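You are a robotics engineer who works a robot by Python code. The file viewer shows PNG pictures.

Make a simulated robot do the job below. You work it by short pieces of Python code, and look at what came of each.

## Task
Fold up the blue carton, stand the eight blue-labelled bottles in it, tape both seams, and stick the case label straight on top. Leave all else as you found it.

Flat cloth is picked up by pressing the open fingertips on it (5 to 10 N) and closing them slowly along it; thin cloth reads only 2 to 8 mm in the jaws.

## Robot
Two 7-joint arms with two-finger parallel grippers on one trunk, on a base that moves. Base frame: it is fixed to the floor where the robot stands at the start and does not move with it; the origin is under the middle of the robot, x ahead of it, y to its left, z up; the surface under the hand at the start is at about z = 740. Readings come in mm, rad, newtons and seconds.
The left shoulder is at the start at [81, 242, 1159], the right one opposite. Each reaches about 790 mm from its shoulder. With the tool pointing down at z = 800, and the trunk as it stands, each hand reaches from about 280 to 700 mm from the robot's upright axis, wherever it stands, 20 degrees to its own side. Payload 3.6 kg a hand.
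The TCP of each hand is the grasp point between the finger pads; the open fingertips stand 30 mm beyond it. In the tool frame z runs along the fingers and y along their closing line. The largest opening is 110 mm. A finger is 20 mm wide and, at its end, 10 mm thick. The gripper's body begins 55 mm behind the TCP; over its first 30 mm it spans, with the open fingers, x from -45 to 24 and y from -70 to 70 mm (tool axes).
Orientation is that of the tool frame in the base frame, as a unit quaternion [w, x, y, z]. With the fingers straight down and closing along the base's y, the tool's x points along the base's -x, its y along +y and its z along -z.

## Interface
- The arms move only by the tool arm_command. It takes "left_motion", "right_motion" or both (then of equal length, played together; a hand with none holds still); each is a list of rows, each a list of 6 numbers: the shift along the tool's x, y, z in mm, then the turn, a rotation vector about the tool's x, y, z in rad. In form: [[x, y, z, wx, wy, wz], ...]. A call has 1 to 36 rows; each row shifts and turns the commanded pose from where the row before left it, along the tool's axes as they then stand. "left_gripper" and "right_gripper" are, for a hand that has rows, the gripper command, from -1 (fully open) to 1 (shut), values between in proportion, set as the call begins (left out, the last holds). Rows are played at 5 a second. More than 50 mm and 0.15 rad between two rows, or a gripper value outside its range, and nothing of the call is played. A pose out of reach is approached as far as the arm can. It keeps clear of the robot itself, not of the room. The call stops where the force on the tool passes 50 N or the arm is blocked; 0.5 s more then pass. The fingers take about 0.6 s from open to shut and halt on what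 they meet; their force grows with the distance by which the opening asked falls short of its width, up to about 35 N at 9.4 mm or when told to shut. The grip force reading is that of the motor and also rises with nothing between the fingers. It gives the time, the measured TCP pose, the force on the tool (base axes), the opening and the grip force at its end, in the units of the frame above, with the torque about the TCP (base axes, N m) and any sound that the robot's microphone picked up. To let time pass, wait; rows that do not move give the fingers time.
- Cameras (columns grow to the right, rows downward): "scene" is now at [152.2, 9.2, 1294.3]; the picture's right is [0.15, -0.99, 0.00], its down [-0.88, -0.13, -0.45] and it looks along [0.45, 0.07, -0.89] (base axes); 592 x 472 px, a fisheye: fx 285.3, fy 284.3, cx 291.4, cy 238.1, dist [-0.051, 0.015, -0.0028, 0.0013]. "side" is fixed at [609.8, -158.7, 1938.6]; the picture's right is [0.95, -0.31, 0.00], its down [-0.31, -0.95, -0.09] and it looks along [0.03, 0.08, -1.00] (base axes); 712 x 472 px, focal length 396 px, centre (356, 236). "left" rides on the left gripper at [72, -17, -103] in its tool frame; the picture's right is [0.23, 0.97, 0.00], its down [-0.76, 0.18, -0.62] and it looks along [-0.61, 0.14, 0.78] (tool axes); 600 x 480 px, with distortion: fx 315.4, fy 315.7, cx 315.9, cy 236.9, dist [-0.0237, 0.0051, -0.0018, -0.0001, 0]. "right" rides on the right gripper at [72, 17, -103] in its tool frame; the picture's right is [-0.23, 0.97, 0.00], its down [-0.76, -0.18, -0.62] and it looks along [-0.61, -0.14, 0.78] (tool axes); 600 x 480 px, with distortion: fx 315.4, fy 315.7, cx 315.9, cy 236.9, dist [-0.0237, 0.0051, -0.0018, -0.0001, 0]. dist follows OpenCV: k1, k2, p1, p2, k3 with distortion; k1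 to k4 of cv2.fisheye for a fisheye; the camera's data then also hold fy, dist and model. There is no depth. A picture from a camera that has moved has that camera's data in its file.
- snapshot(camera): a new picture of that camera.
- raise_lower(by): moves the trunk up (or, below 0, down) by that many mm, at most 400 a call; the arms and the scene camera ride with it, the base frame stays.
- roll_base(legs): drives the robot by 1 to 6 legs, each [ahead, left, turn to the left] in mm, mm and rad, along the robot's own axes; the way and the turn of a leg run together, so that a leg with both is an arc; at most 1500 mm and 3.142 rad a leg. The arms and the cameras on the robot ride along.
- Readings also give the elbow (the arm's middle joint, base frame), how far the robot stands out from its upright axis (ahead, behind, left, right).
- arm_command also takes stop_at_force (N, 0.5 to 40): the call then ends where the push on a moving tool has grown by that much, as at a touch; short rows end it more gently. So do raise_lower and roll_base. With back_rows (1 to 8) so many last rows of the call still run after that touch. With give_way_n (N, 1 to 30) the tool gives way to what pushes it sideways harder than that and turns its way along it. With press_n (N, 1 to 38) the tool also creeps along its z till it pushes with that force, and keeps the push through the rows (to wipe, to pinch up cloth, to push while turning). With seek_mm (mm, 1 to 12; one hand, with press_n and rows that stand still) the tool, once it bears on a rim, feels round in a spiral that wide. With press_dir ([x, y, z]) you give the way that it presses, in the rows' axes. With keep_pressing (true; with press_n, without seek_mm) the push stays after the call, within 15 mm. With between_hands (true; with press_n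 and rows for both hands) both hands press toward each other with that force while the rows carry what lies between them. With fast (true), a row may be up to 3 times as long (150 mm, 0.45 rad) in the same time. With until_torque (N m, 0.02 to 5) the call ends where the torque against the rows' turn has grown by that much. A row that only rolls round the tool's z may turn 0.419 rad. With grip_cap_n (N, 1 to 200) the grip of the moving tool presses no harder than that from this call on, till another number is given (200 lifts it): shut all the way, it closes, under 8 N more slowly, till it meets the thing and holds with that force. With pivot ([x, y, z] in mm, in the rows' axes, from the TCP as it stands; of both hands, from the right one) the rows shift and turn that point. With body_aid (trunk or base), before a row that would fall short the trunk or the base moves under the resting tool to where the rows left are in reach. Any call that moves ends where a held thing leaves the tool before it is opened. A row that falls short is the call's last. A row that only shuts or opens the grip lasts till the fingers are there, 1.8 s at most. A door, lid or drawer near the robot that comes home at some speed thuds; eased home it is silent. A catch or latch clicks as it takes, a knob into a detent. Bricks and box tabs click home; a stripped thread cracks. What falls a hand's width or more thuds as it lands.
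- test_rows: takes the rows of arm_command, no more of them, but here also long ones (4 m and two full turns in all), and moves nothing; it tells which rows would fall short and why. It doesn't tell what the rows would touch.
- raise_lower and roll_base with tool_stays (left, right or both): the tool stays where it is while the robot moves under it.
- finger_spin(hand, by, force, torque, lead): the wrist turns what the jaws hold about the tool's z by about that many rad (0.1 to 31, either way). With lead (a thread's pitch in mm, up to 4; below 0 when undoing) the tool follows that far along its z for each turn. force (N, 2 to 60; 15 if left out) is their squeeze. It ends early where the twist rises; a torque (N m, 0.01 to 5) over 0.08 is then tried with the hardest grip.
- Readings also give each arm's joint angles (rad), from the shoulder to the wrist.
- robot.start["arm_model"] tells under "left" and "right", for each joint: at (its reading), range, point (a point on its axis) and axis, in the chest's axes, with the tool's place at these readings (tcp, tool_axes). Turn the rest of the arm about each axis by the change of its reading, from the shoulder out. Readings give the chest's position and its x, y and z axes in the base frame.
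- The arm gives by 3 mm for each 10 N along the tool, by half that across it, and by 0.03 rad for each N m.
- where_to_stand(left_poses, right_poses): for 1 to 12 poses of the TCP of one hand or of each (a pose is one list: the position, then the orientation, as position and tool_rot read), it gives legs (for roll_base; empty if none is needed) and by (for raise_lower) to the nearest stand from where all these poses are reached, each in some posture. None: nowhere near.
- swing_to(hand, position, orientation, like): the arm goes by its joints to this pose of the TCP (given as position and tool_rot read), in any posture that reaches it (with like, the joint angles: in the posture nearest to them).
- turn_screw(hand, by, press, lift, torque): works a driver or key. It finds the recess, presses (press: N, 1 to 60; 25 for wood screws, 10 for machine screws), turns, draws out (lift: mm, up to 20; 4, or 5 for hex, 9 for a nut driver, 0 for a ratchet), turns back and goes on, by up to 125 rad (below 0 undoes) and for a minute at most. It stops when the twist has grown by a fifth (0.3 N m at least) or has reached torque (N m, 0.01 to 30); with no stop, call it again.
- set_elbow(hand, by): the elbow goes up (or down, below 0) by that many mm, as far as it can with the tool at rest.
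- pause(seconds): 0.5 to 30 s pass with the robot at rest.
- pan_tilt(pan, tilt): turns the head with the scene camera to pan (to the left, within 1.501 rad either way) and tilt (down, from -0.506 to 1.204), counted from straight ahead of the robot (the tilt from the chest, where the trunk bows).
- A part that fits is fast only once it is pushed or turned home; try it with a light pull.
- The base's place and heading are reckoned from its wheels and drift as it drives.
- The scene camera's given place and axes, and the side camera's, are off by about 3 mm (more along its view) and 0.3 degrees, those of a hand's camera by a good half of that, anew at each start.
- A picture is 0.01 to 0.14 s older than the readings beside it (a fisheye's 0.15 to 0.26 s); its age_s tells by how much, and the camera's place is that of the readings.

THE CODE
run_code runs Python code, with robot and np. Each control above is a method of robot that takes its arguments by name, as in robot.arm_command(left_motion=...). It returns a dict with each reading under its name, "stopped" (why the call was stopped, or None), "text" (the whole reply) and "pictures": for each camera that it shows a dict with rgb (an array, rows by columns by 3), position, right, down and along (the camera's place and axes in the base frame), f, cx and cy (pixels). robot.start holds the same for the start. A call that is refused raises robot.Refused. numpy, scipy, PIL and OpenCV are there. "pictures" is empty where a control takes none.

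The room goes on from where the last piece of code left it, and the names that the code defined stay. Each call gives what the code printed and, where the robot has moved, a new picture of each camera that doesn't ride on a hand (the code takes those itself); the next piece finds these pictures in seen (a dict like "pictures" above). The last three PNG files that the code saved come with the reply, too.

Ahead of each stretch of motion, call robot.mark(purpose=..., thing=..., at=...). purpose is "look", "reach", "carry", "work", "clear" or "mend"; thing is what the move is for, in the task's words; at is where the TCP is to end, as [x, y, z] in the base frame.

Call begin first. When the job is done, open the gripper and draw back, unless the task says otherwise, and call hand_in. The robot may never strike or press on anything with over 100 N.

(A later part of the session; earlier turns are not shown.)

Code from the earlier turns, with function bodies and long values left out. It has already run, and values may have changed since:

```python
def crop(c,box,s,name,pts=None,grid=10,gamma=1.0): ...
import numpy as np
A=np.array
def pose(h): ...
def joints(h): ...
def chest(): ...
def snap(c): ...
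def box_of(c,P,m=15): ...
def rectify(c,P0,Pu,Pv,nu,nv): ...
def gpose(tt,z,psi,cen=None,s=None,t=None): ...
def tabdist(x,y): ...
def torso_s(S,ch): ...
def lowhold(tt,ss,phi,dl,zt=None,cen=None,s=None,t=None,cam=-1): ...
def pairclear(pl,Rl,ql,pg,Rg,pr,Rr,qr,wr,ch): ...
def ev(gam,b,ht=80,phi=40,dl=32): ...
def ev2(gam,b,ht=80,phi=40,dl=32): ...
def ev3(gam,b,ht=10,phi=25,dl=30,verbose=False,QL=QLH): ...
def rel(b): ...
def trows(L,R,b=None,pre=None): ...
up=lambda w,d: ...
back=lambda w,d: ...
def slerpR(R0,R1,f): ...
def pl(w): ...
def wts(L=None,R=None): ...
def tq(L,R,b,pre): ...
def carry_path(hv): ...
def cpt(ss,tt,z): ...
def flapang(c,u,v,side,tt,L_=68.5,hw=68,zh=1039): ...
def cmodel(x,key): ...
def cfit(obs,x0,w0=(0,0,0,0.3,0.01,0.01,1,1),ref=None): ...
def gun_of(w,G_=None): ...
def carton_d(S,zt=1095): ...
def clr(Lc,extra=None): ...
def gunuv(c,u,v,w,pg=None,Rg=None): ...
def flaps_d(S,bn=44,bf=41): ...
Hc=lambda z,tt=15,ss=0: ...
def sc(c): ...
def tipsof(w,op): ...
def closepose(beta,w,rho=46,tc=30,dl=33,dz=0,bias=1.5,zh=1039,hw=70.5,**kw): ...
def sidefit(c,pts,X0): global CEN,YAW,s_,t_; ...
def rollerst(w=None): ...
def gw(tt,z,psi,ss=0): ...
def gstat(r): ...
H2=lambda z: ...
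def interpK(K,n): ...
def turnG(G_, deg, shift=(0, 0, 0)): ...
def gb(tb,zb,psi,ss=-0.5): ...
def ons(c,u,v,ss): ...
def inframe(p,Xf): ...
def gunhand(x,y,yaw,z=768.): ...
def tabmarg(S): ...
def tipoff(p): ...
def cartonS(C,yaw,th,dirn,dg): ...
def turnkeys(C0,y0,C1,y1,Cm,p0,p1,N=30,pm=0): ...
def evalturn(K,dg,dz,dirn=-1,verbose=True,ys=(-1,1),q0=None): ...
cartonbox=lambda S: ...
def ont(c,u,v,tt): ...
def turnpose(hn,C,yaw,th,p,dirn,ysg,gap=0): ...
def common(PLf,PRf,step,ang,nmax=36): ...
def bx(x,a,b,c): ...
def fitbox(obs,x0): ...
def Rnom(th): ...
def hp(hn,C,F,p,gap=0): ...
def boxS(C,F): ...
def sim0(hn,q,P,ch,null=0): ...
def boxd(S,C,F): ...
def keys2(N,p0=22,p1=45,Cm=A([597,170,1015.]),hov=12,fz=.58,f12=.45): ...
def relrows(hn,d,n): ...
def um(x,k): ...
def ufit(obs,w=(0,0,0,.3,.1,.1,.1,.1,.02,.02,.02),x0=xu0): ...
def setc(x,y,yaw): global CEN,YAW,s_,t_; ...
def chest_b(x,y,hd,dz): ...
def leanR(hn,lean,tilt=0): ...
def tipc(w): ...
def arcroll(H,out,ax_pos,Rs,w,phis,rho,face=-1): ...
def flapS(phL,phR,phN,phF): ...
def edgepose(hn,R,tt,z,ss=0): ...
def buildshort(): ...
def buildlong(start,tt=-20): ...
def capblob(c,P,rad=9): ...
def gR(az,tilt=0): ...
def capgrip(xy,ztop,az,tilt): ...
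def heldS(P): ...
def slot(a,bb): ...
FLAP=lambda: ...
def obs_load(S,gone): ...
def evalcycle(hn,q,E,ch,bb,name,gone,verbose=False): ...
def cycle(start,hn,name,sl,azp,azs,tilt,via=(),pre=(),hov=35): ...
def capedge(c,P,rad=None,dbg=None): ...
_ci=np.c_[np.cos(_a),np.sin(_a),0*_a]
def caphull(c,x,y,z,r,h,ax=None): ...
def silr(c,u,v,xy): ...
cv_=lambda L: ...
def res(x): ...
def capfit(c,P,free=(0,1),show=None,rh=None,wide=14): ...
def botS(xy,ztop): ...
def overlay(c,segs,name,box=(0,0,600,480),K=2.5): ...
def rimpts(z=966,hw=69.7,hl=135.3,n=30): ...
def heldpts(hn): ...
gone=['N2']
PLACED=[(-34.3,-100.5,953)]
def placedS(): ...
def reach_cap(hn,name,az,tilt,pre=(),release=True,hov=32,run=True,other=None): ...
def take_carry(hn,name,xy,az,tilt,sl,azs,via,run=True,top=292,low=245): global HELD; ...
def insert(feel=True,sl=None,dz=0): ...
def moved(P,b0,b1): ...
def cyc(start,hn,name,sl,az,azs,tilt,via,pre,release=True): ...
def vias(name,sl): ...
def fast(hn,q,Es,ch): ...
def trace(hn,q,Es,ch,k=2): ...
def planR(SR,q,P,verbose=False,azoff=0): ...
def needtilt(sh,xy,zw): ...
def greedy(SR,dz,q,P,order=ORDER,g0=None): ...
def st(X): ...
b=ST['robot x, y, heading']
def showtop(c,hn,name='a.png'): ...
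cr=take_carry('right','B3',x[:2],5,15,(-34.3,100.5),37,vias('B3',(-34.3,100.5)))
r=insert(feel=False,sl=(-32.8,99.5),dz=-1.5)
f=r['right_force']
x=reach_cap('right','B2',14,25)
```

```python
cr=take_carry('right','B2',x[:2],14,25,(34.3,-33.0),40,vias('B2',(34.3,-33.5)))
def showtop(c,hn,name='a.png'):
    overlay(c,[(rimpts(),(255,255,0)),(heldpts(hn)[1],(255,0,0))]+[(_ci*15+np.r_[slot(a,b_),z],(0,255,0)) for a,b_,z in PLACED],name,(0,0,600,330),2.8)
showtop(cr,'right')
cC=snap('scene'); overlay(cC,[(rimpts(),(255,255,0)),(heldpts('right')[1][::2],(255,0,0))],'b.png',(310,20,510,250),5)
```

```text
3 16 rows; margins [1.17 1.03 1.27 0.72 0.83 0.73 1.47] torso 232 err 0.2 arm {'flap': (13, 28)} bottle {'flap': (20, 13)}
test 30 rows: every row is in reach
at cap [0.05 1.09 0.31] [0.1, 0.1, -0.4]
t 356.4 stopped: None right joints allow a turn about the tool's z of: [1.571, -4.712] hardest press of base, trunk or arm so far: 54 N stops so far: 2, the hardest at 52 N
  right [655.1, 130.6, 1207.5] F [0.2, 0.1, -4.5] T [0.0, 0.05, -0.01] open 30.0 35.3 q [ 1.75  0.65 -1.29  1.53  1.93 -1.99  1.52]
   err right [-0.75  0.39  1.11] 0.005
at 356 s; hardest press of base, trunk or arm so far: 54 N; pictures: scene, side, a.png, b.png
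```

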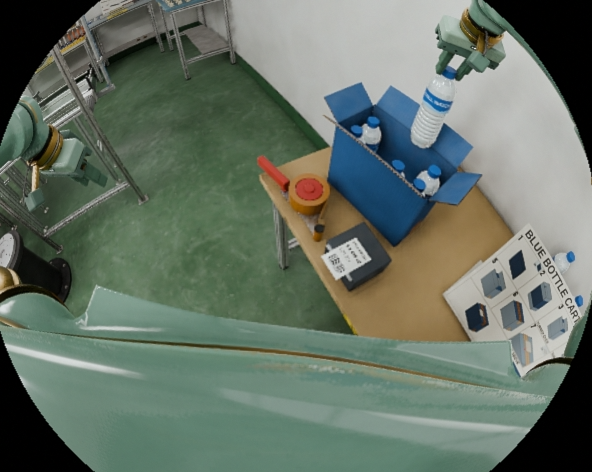

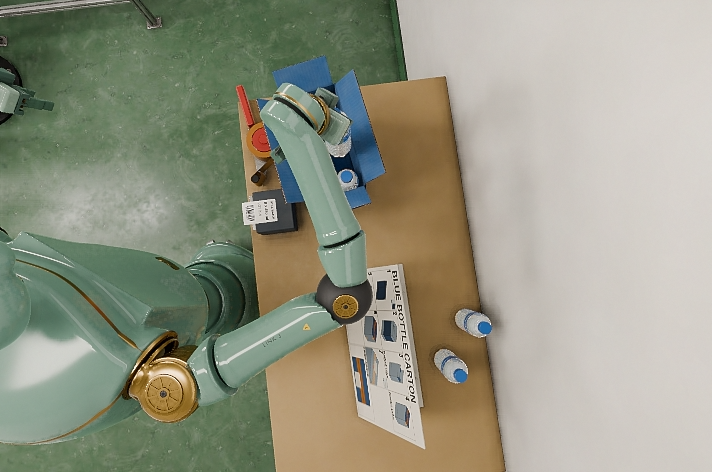

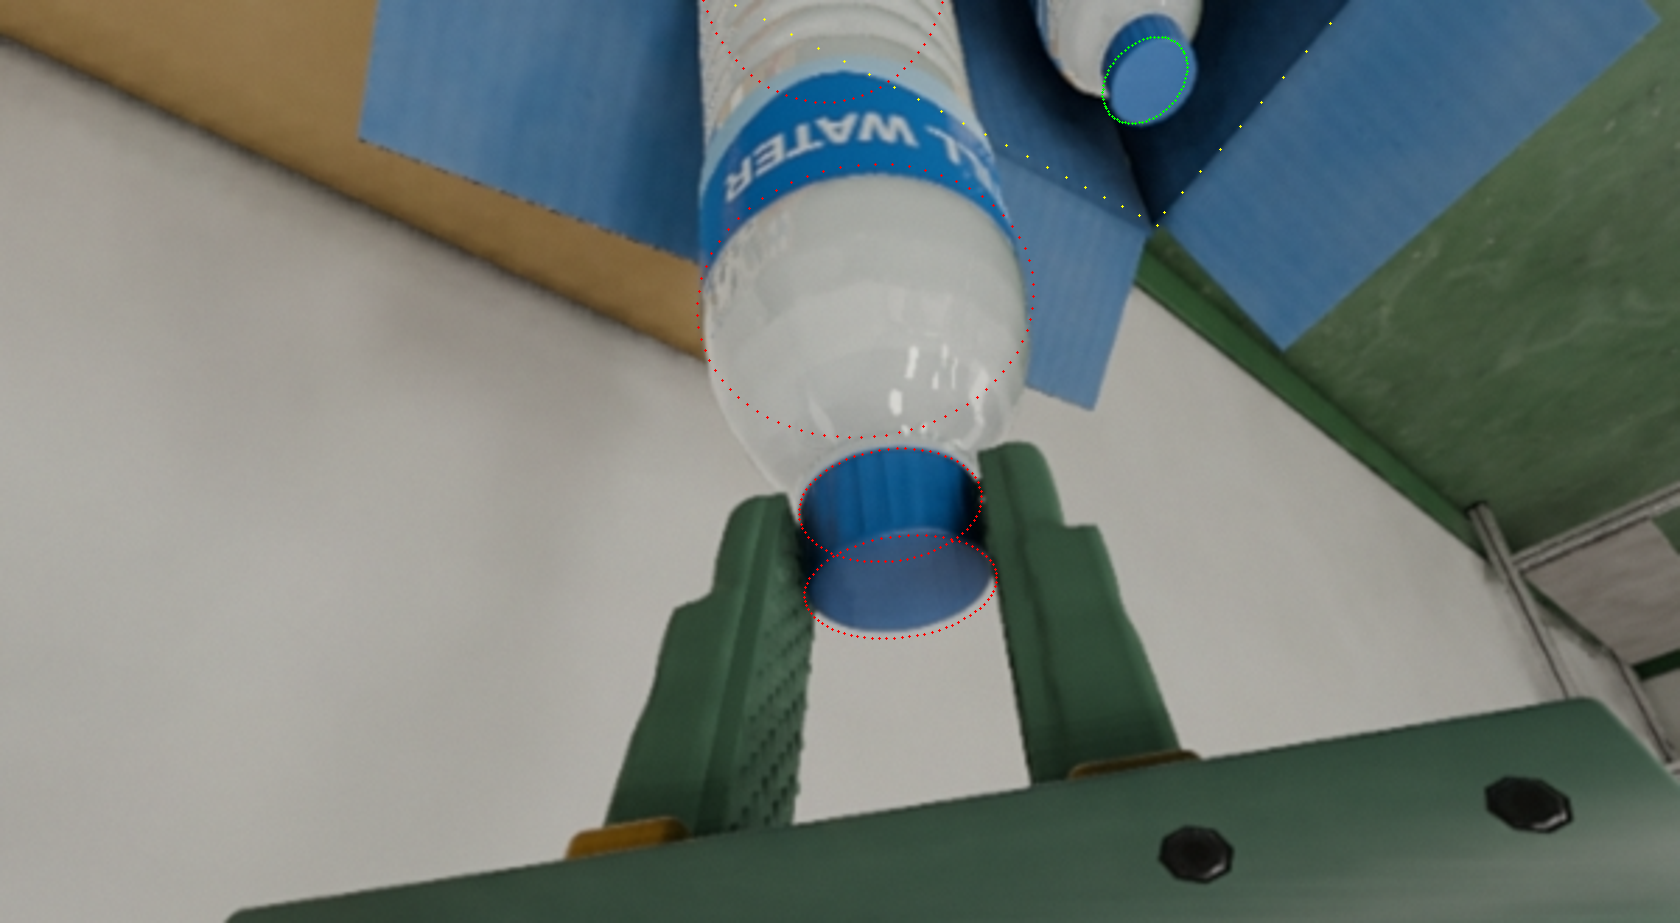

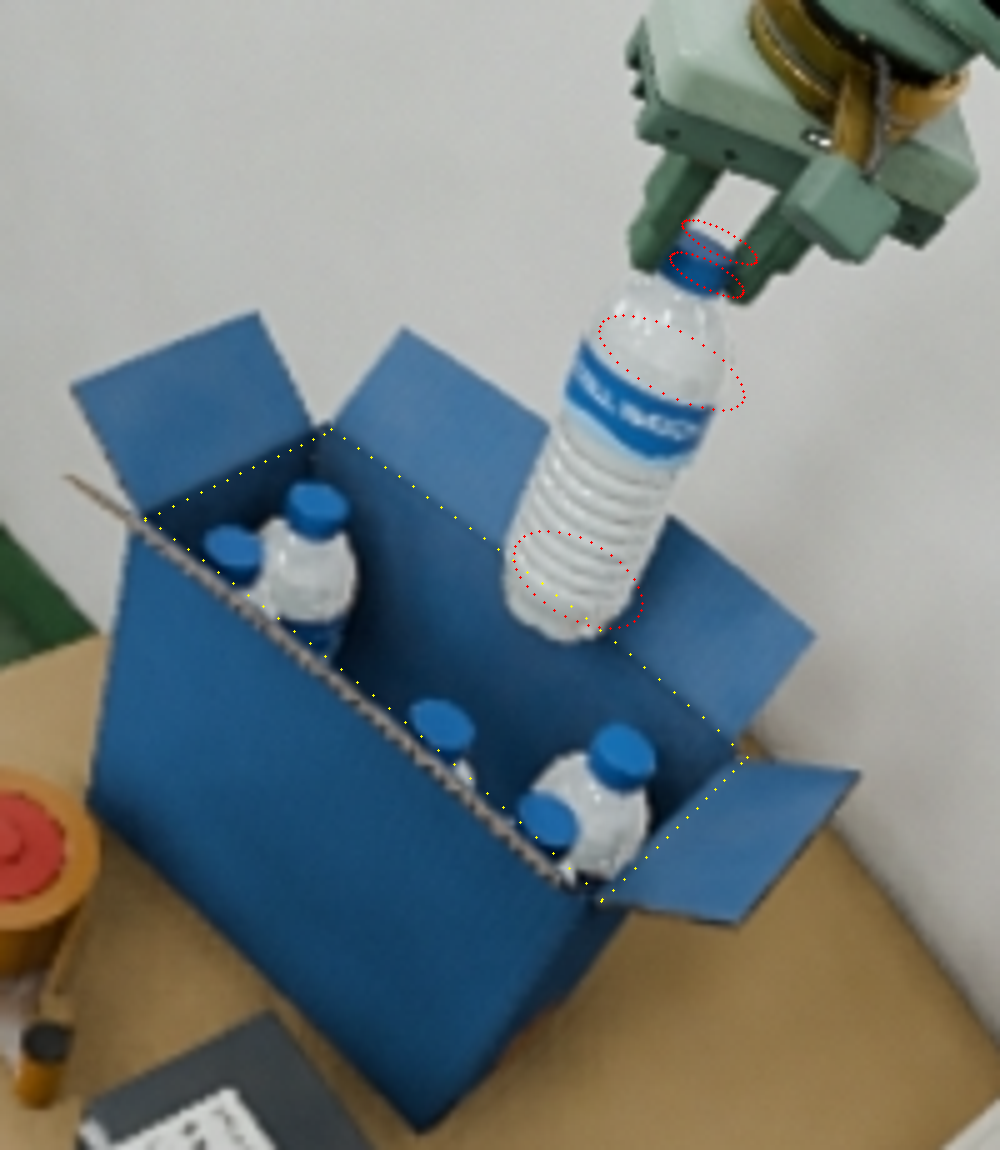

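```python
r=insert(feel=False,sl=(34.3,-33.3),dz=-1.5)
f=r['right_force']
if not r['stopped'] and -5.5<f[2]<14 and abs(f[0])<5 and abs(f[1])<5:
    x=reach_cap('right','B4',0,18,pre=[(A([760,-100,1085.]),gR(22,21))])
    take_carry('right','B4',x[:2],0,18,(34.3,33.5),35,vias('B4',(34.3,33.5)),run=False)
```

```text
test 13 rows: every row is in reach
t 359.4 stopped: None right joints allow a turn about the tool's z of: [1.745, -4.363] hardest press of base, trunk or arm so far: 54 N stops so far: 2, the hardest at 52 N
  right [656.7, 129.6, 962.5] F [-0.3, 0.0, 0.4] T [-0.03, 0.05, -0.02] open 30.0 34.7 q [ 1.25  0.67 -1.35  1.54  1.33 -1.48  1.37]
   err right [ 0.85 -0.31  3.61] 0.007
cap top [664.05 135.84 950.67] 35.2 -33.5
19 rows; margins [1.52 1.05 1.21 0.78 0.95 1.13 1.56] torso 236 err 0.0 {'B4': (21, 18)}
test 19 rows: every row is in reach
t 364.3 stopped: None right joints allow a turn about the tool's z of: [2.269, -3.491] hardest press of base, trunk or arm so far: 54 N stops so far: 2, the hardest at 52 N
  right [860.0, -397.5, 987.5] F [0.5, -0.9, 0.5] T [0.0, 0.0, -0.01] open 42.0 0.0 q [ 1.09  1.46 -1.23  1.    1.89 -1.24  0.64]
   err right [-4.05 -1.5  -2.4 ] 0.007
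cap [ 870.63 -396.81] was (871, -396) 1.0 64
3 22 rows; margins [1.15 0.69 1.32 0.88 0.58 0.45 1.24] torso 200 err 0.2 arm {'flap': (14, 34)} bottle {'flap': (30, 24)}
at 364 s; hardest press of base, trunk or arm so far: 54 N; pictures: scene, side, a.png
```

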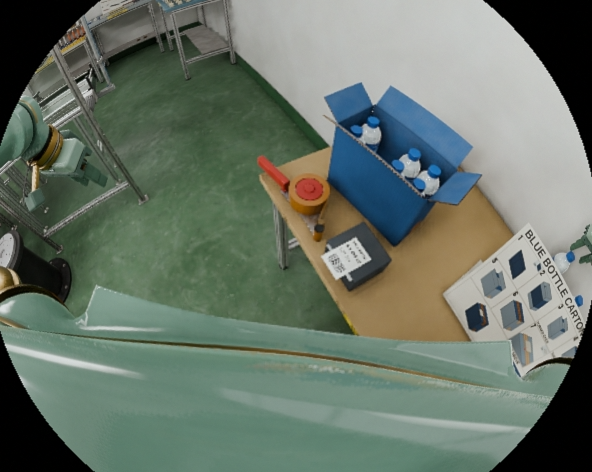

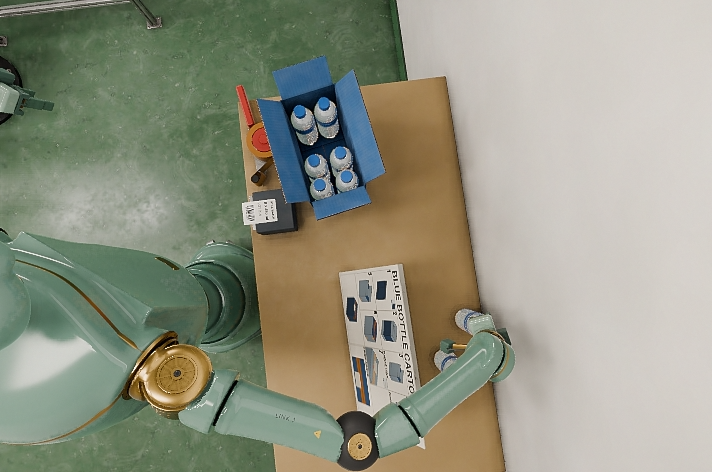

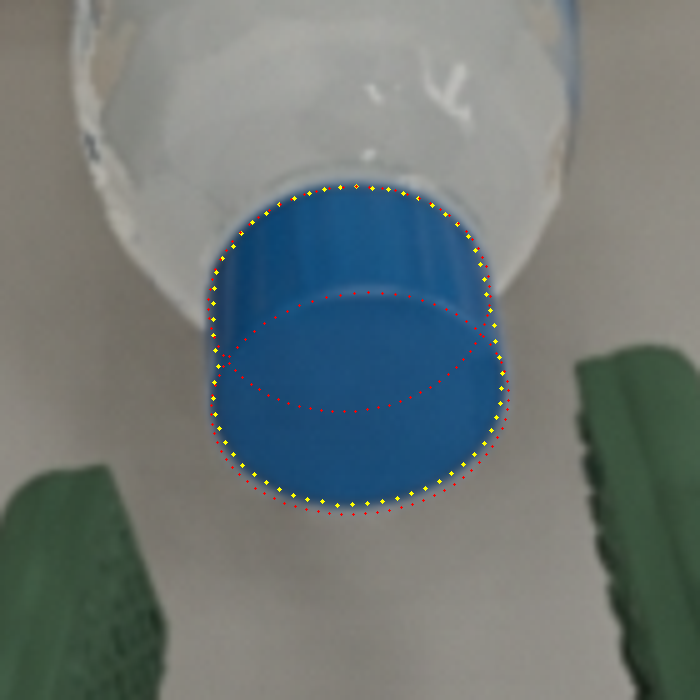

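```python
PLACED[-1]=(35,-33.5,949)
cr=take_carry('right','B4',x[:2],0,18,(34.3,33.5),35,vias('B4',(34.3,33.5)))
showtop(cr,'right')
```

```text
3 22 rows; margins [1.15 0.69 1.32 0.88 0.58 0.45 1.24] torso 200 err 0.2 arm {'flap': (14, 34)} bottle {'flap': (30, 24)}
test 36 rows: every row is in reach
at cap [0.03 1.61 2.4 ] [-0.9, 0.4, -0.3]
t 371.8 stopped: None right joints allow a turn about the tool's z of: [1.571, -4.538] hardest press of base, trunk or arm so far: 54 N stops so far: 2, the hardest at 52 N
  right [660.2, 201.1, 1206.5] F [0.4, -0.5, -4.1] T [-0.05, -0.02, 0.01] open 30.5 35.0 q [ 1.74  0.32 -1.24  1.02  1.93 -2.09  1.48]
   err right [ 1.83  2.27 -0.9 ] 0.006
at 372 s; hardest press of base, trunk or arm so far: 54 N; pictures: scene, side, a.png
```

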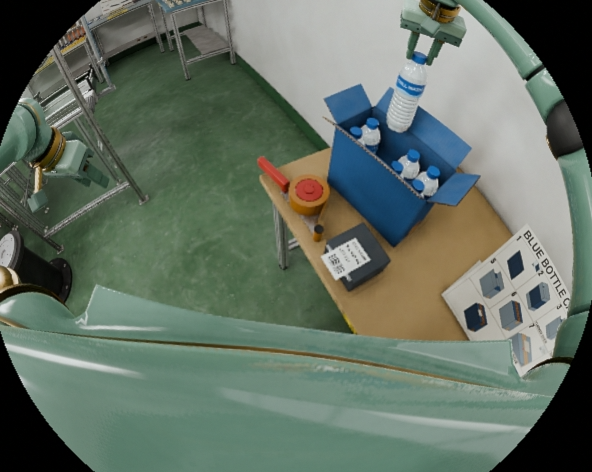

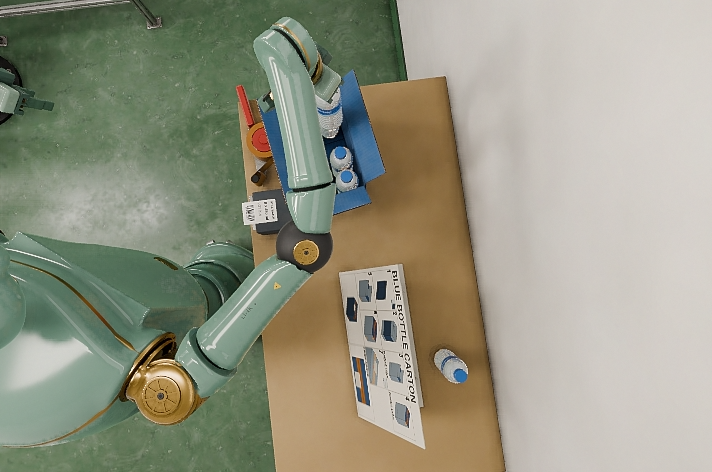

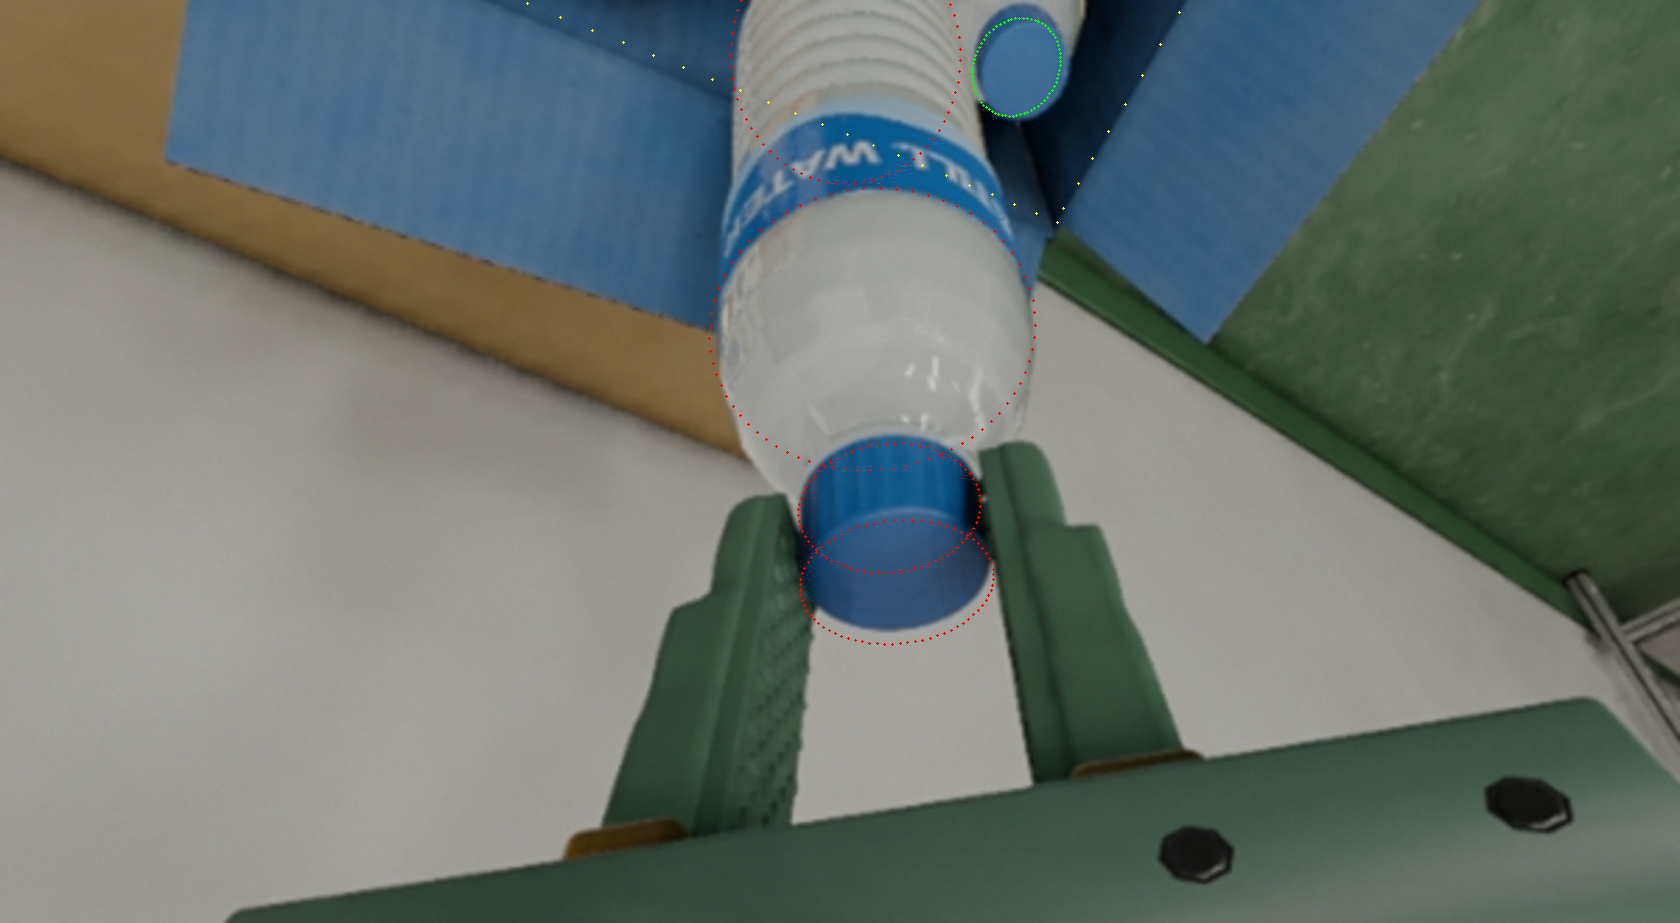

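```python
r=insert(feel=False,sl=(35,33.6),dz=0.5)
f=r['right_force']
if not r['stopped'] and -5.5<f[2]<14 and abs(f[0])<5 and abs(f[1])<5:
    E=reach_cap('right','B5',-10,12,pre=[(A([740,-150,1085.]),gR(15,14))],run=False)
    o=sim0('right',joints('right'),E,chest()); print(o[-1][0])
    for azs in(20,30):
        Ec=cyc(pose('right'),'right','B5',(-34,33.5),-10,azs,12,vias('B5',(-34,33.5)),[(A([740,-150,1085.]),gR(15,14))]); evalcycle('right',joints('right'),Ec,chest(),b,'B5',gone)
```

```text
test 13 rows: every row is in reach
t 374.9 stopped: None right joints allow a turn about the tool's z of: [1.745, -4.189] hardest press of base, trunk or arm so far: 54 N stops so far: 2, the hardest at 52 N
  right [659.3, 197.8, 963.4] F [0.5, -0.1, -3.3] T [-0.05, 0.01, -0.01] open 30.5 35.0 q [ 1.31  0.35 -1.29  1.06  1.44 -1.57  1.3 ]
   err right [ 0.23 -1.12  1.5 ] 0.004
cap top [665.06 201.85 950.53] 35.3 32.5
22 rows; margins [1.51 0.75 1.04 0.76 0.82 0.94 1.42] torso 201 err 0.0 {'B5': (21, 21)}
[ 1.16  1.77 -1.52  1.25  2.04 -1.16  0.71]
B5 [19, 3, 24, 11] err 0.2 mm [1.07 0.66 0.96 0.76 0.41 0.37 0.87] q4min 1.08 jump 0.14 torso 192 arm {'card': (28, 21), 'flap': (10, 56)} bottle {'card': (37, 32), 'flap': (30, 37)}
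     pick [ 1.13  1.72 -1.6   1.21  2.05 -1.04  0.66] [ 471. -493. 1270.] place [ 1.29  0.28 -1.3   1.17  1.56 -1.82  1.8 ] [ 527.  -99. 1159.]
B5 [19, 3, 24, 11] err 0.2 mm [1.09 0.68 0.96 0.76 0.42 0.39 1.02] q4min 1.11 jump 0.14 torso 194 arm {'card': (28, 21), 'flap': (6, 56)} bottle {'card': (37, 32), 'flap': (30, 37)}
     pick [ 1.13  1.72 -1.6   1.21  2.05 -1.04  0.66] [ 471. -493. 1270.] place [ 1.27  0.3  -1.25  1.19  1.54 -1.81  1.61] [ 529. -106. 1153.]
at 375 s; hardest press of base, trunk or arm so far: 54 N; pictures: scene, side, a.png
```

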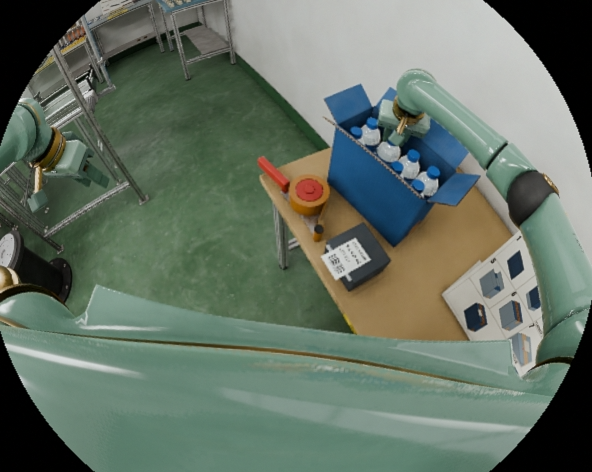

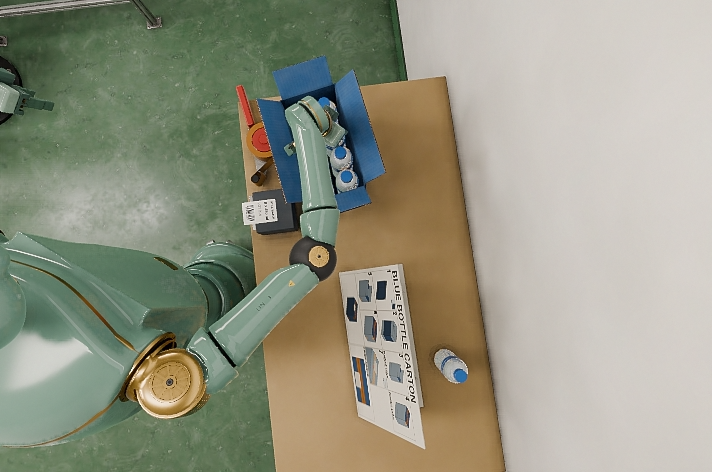

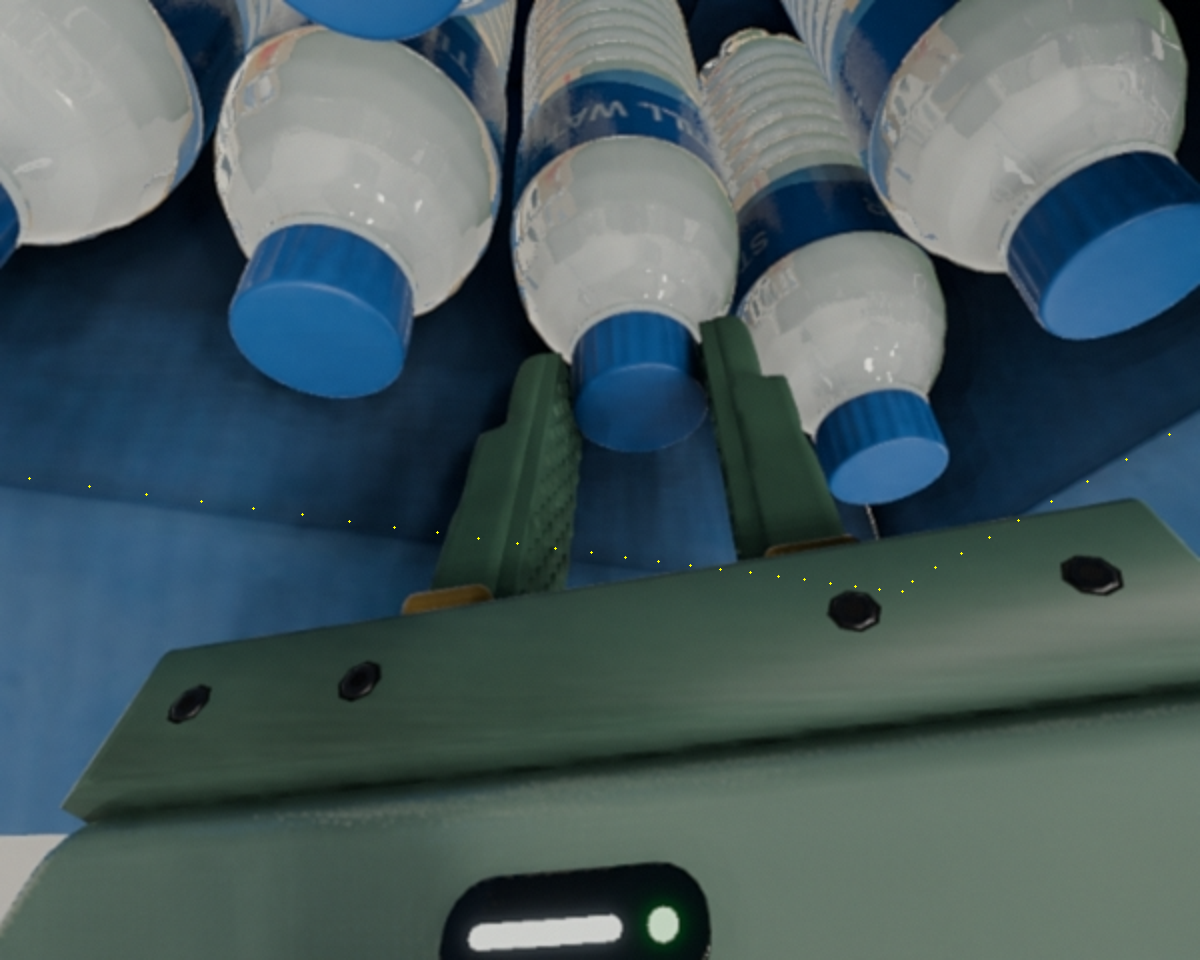

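```python
PLACED[-1]=(35.3,32.5,949)
x=reach_cap('right','B5',-10,11,pre=[(A([740,-150,1085.]),gR(15,14))])
```

```text
22 rows; margins [1.51 0.75 1.05 0.77 0.8  0.94 1.42] torso 201 err 0.0 {'B5': (21, 21)}
test 22 rows: every row is in reach
t 380.5 stopped: None right joints allow a turn about the tool's z of: [2.269, -3.665] hardest press of base, trunk or arm so far: 54 N stops so far: 2, the hardest at 52 N
  right [771.4, -486.5, 991.7] F [0.1, -0.3, 0.0] T [0.02, -0.01, 0.01] open 42.5 0.1 q [ 1.19  1.76 -1.52  1.23  2.06 -1.22  0.71]
   err right [0.63 0.75 1.11] 0.006
cap [ 775.65 -486.17] was (775, -488) 0.65 64
at 381 s; hardest press of base, trunk or arm so far: 54 N; pictures: scene, side, a.png
```

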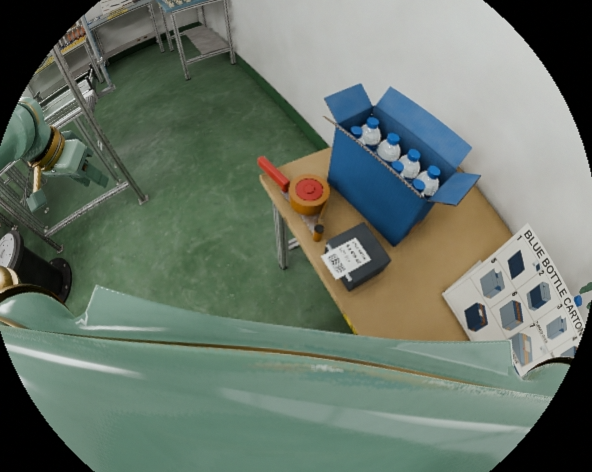

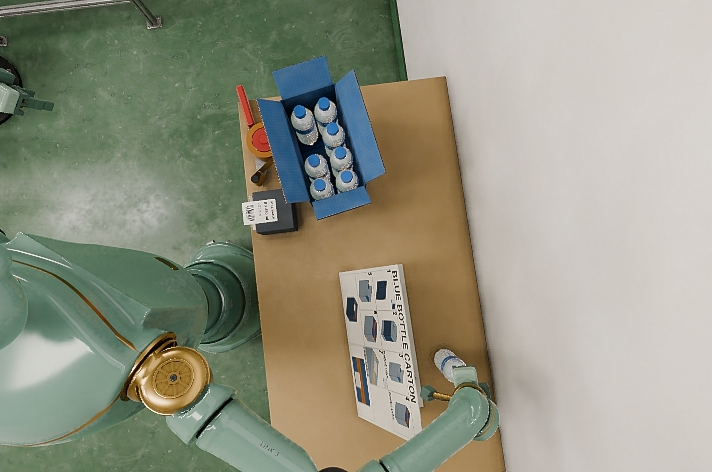

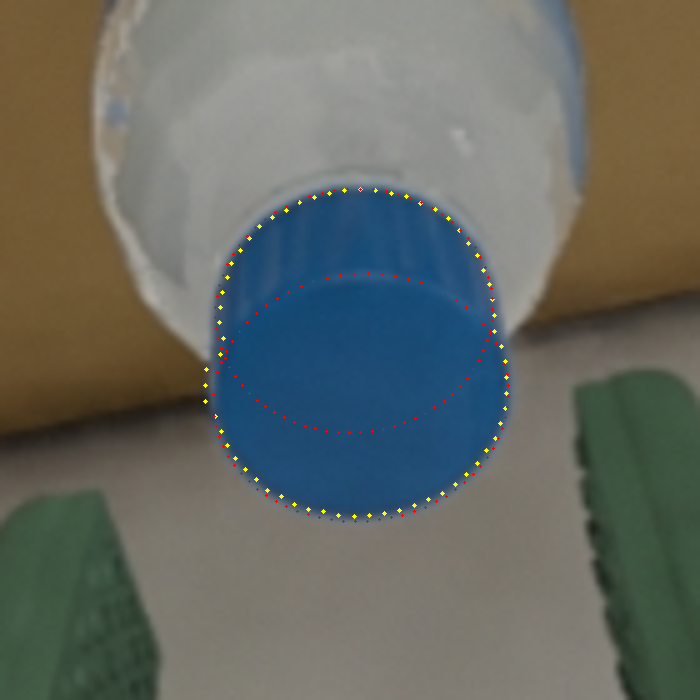

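```python
cS=sc(snap('side')); crop(cS,(250,45,400,230),6,'b.png',grid=10)
cr=take_carry('right','B5',x[:2],-10,11,(-33.5,33.5),24,vias('B5',(-33.5,33.5)))
showtop(cr,'right')
```

```text
3 24 rows; margins [1.06 0.67 0.96 1.04 0.39 0.37 0.95] torso 194 err 0.0 arm {'flap': (11, 37)} bottle {'card': (37, 13), 'flap': (30, 18)}
test 38 rows: every row is in reach
at cap [ 0.48  0.63 -1.29] [0.3, -0.4, -0.3]
t 387.9 stopped: None right joints allow a turn about the tool's z of: [1.571, -5.236] hardest press of base, trunk or arm so far: 54 N stops so far: 2, the hardest at 52 N
  right [589.7, 204.0, 1207.4] F [-0.1, -0.3, -4.5] T [-0.02, -0.01, -0.01] open 30.0 35.0 q [ 1.8   0.28 -1.32  1.14  2.21 -2.27  1.97]
   err right [-2.65  1.98 -0.69] 0.007
at 388 s; hardest press of base, trunk or arm so far: 54 N; pictures: scene, side, b.png, a.png
```

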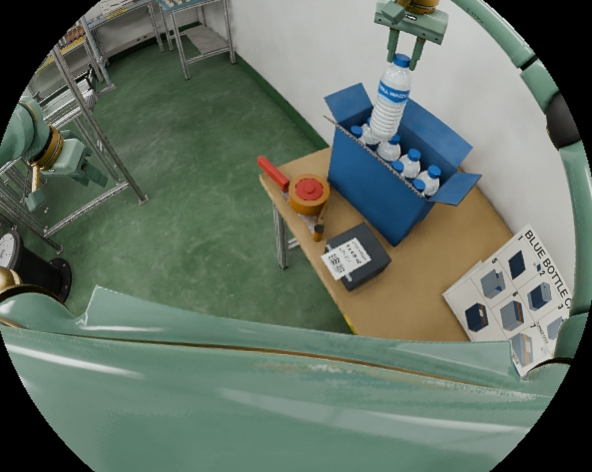

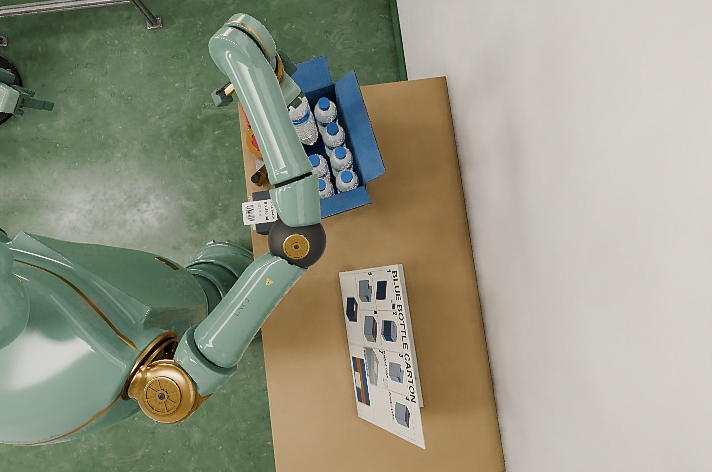

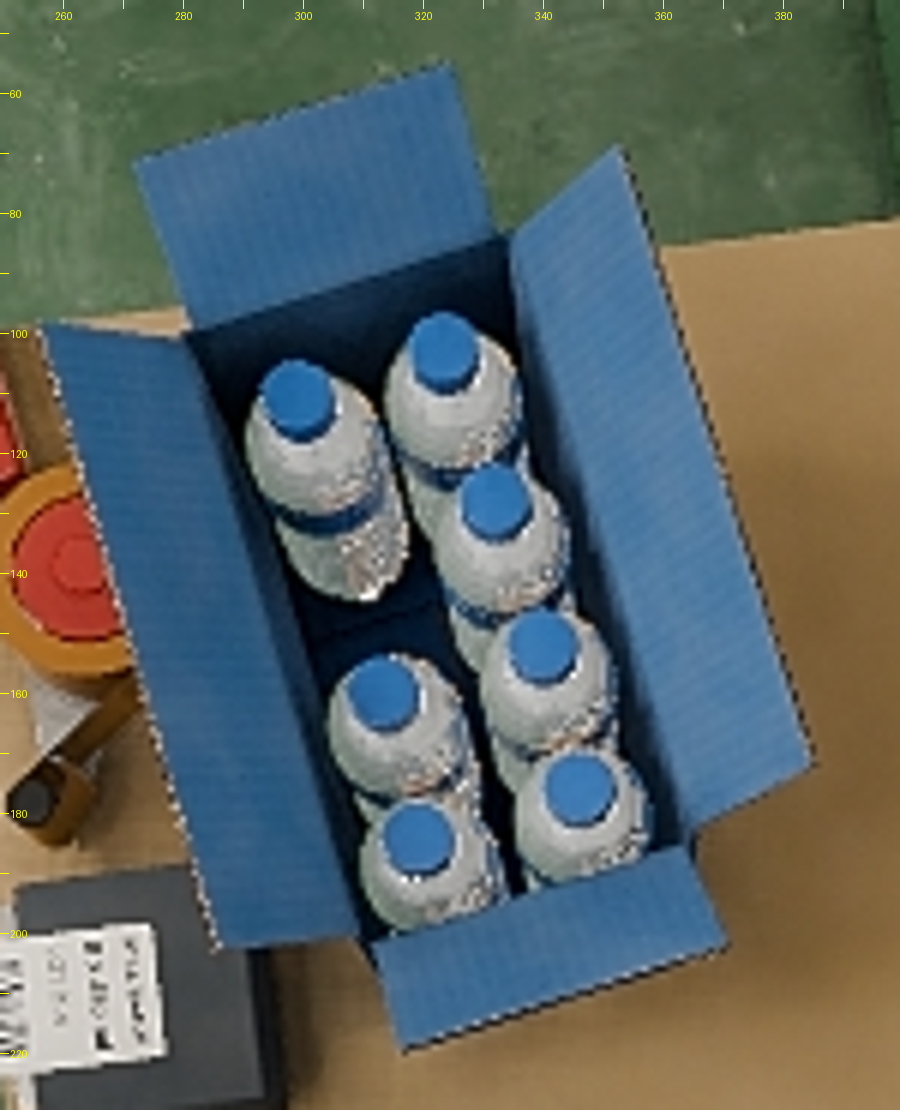

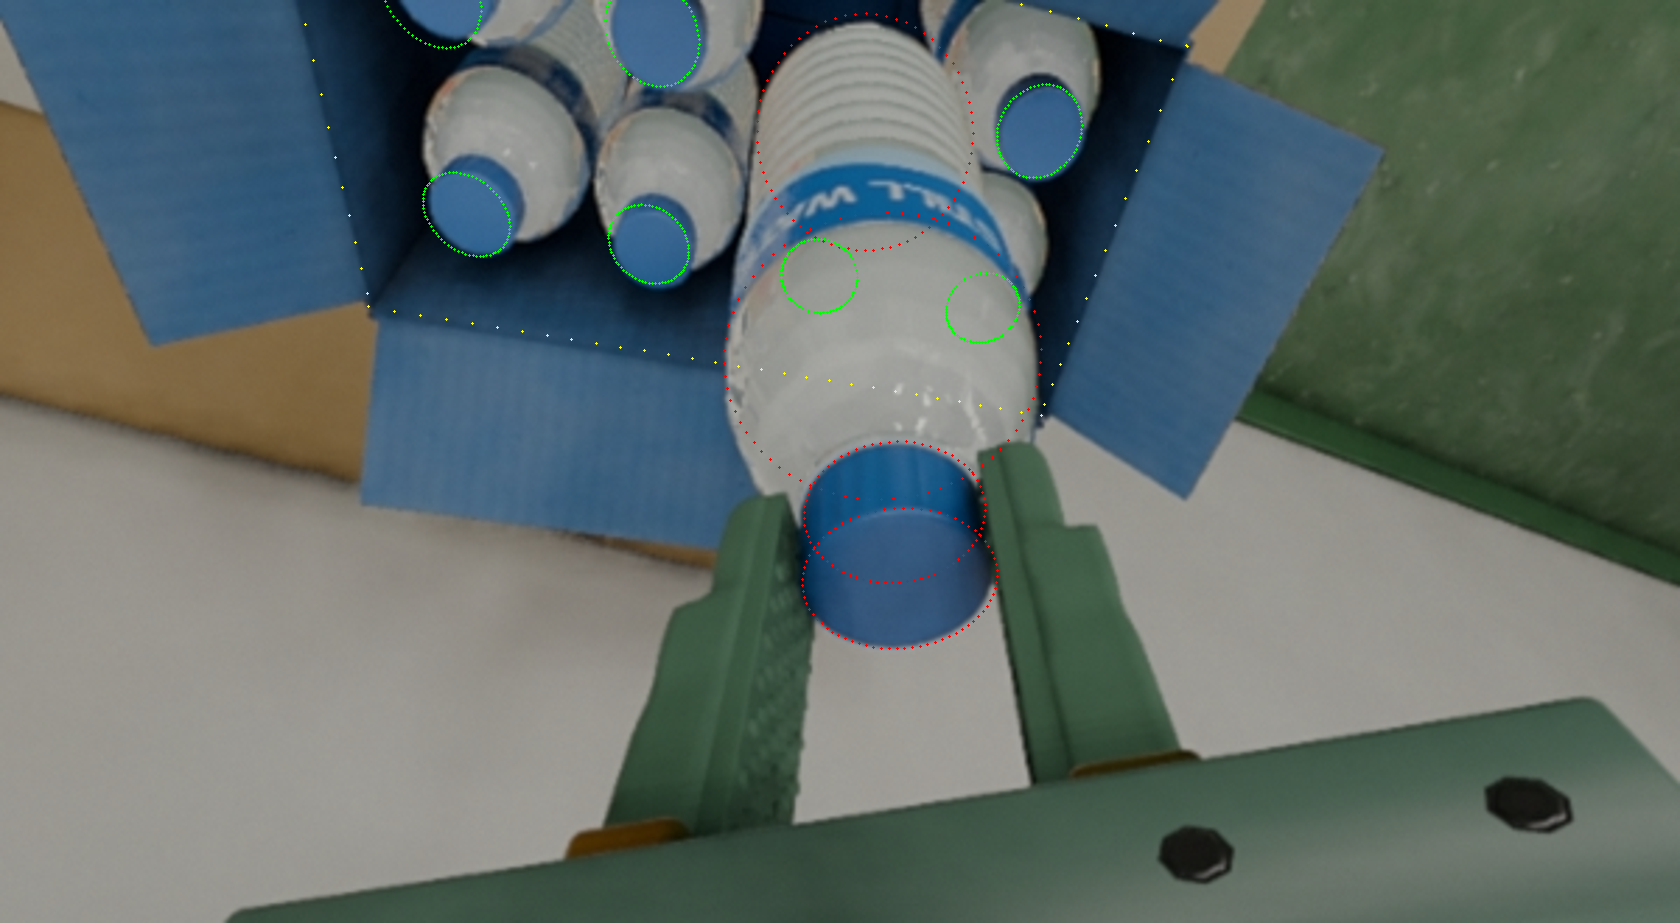

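```python
r=insert(feel=False,sl=(-33.3,33.8),dz=-2.5)
```

```text
test 13 rows: every row is in reach
t 391.0 stopped: None right joints allow a turn about the tool's z of: [1.222, -4.712] hardest press of base, trunk or arm so far: 54 N stops so far: 2, the hardest at 52 N
  right [590.0, 199.8, 960.6] F [-0.6, -1.7, 1.1] T [-0.02, -0.03, 0.0] open 30.0 35.0 q [ 1.33  0.31 -1.37  1.19  1.62 -1.78  1.74]
   err right [-2.55 -2.52  1.01] 0.005
cap top [593.91 201.45 947.  ] -35.8 31.2
at 391 s; hardest press of base, trunk or arm so far: 54 N; pictures: scene, side, a.png
```

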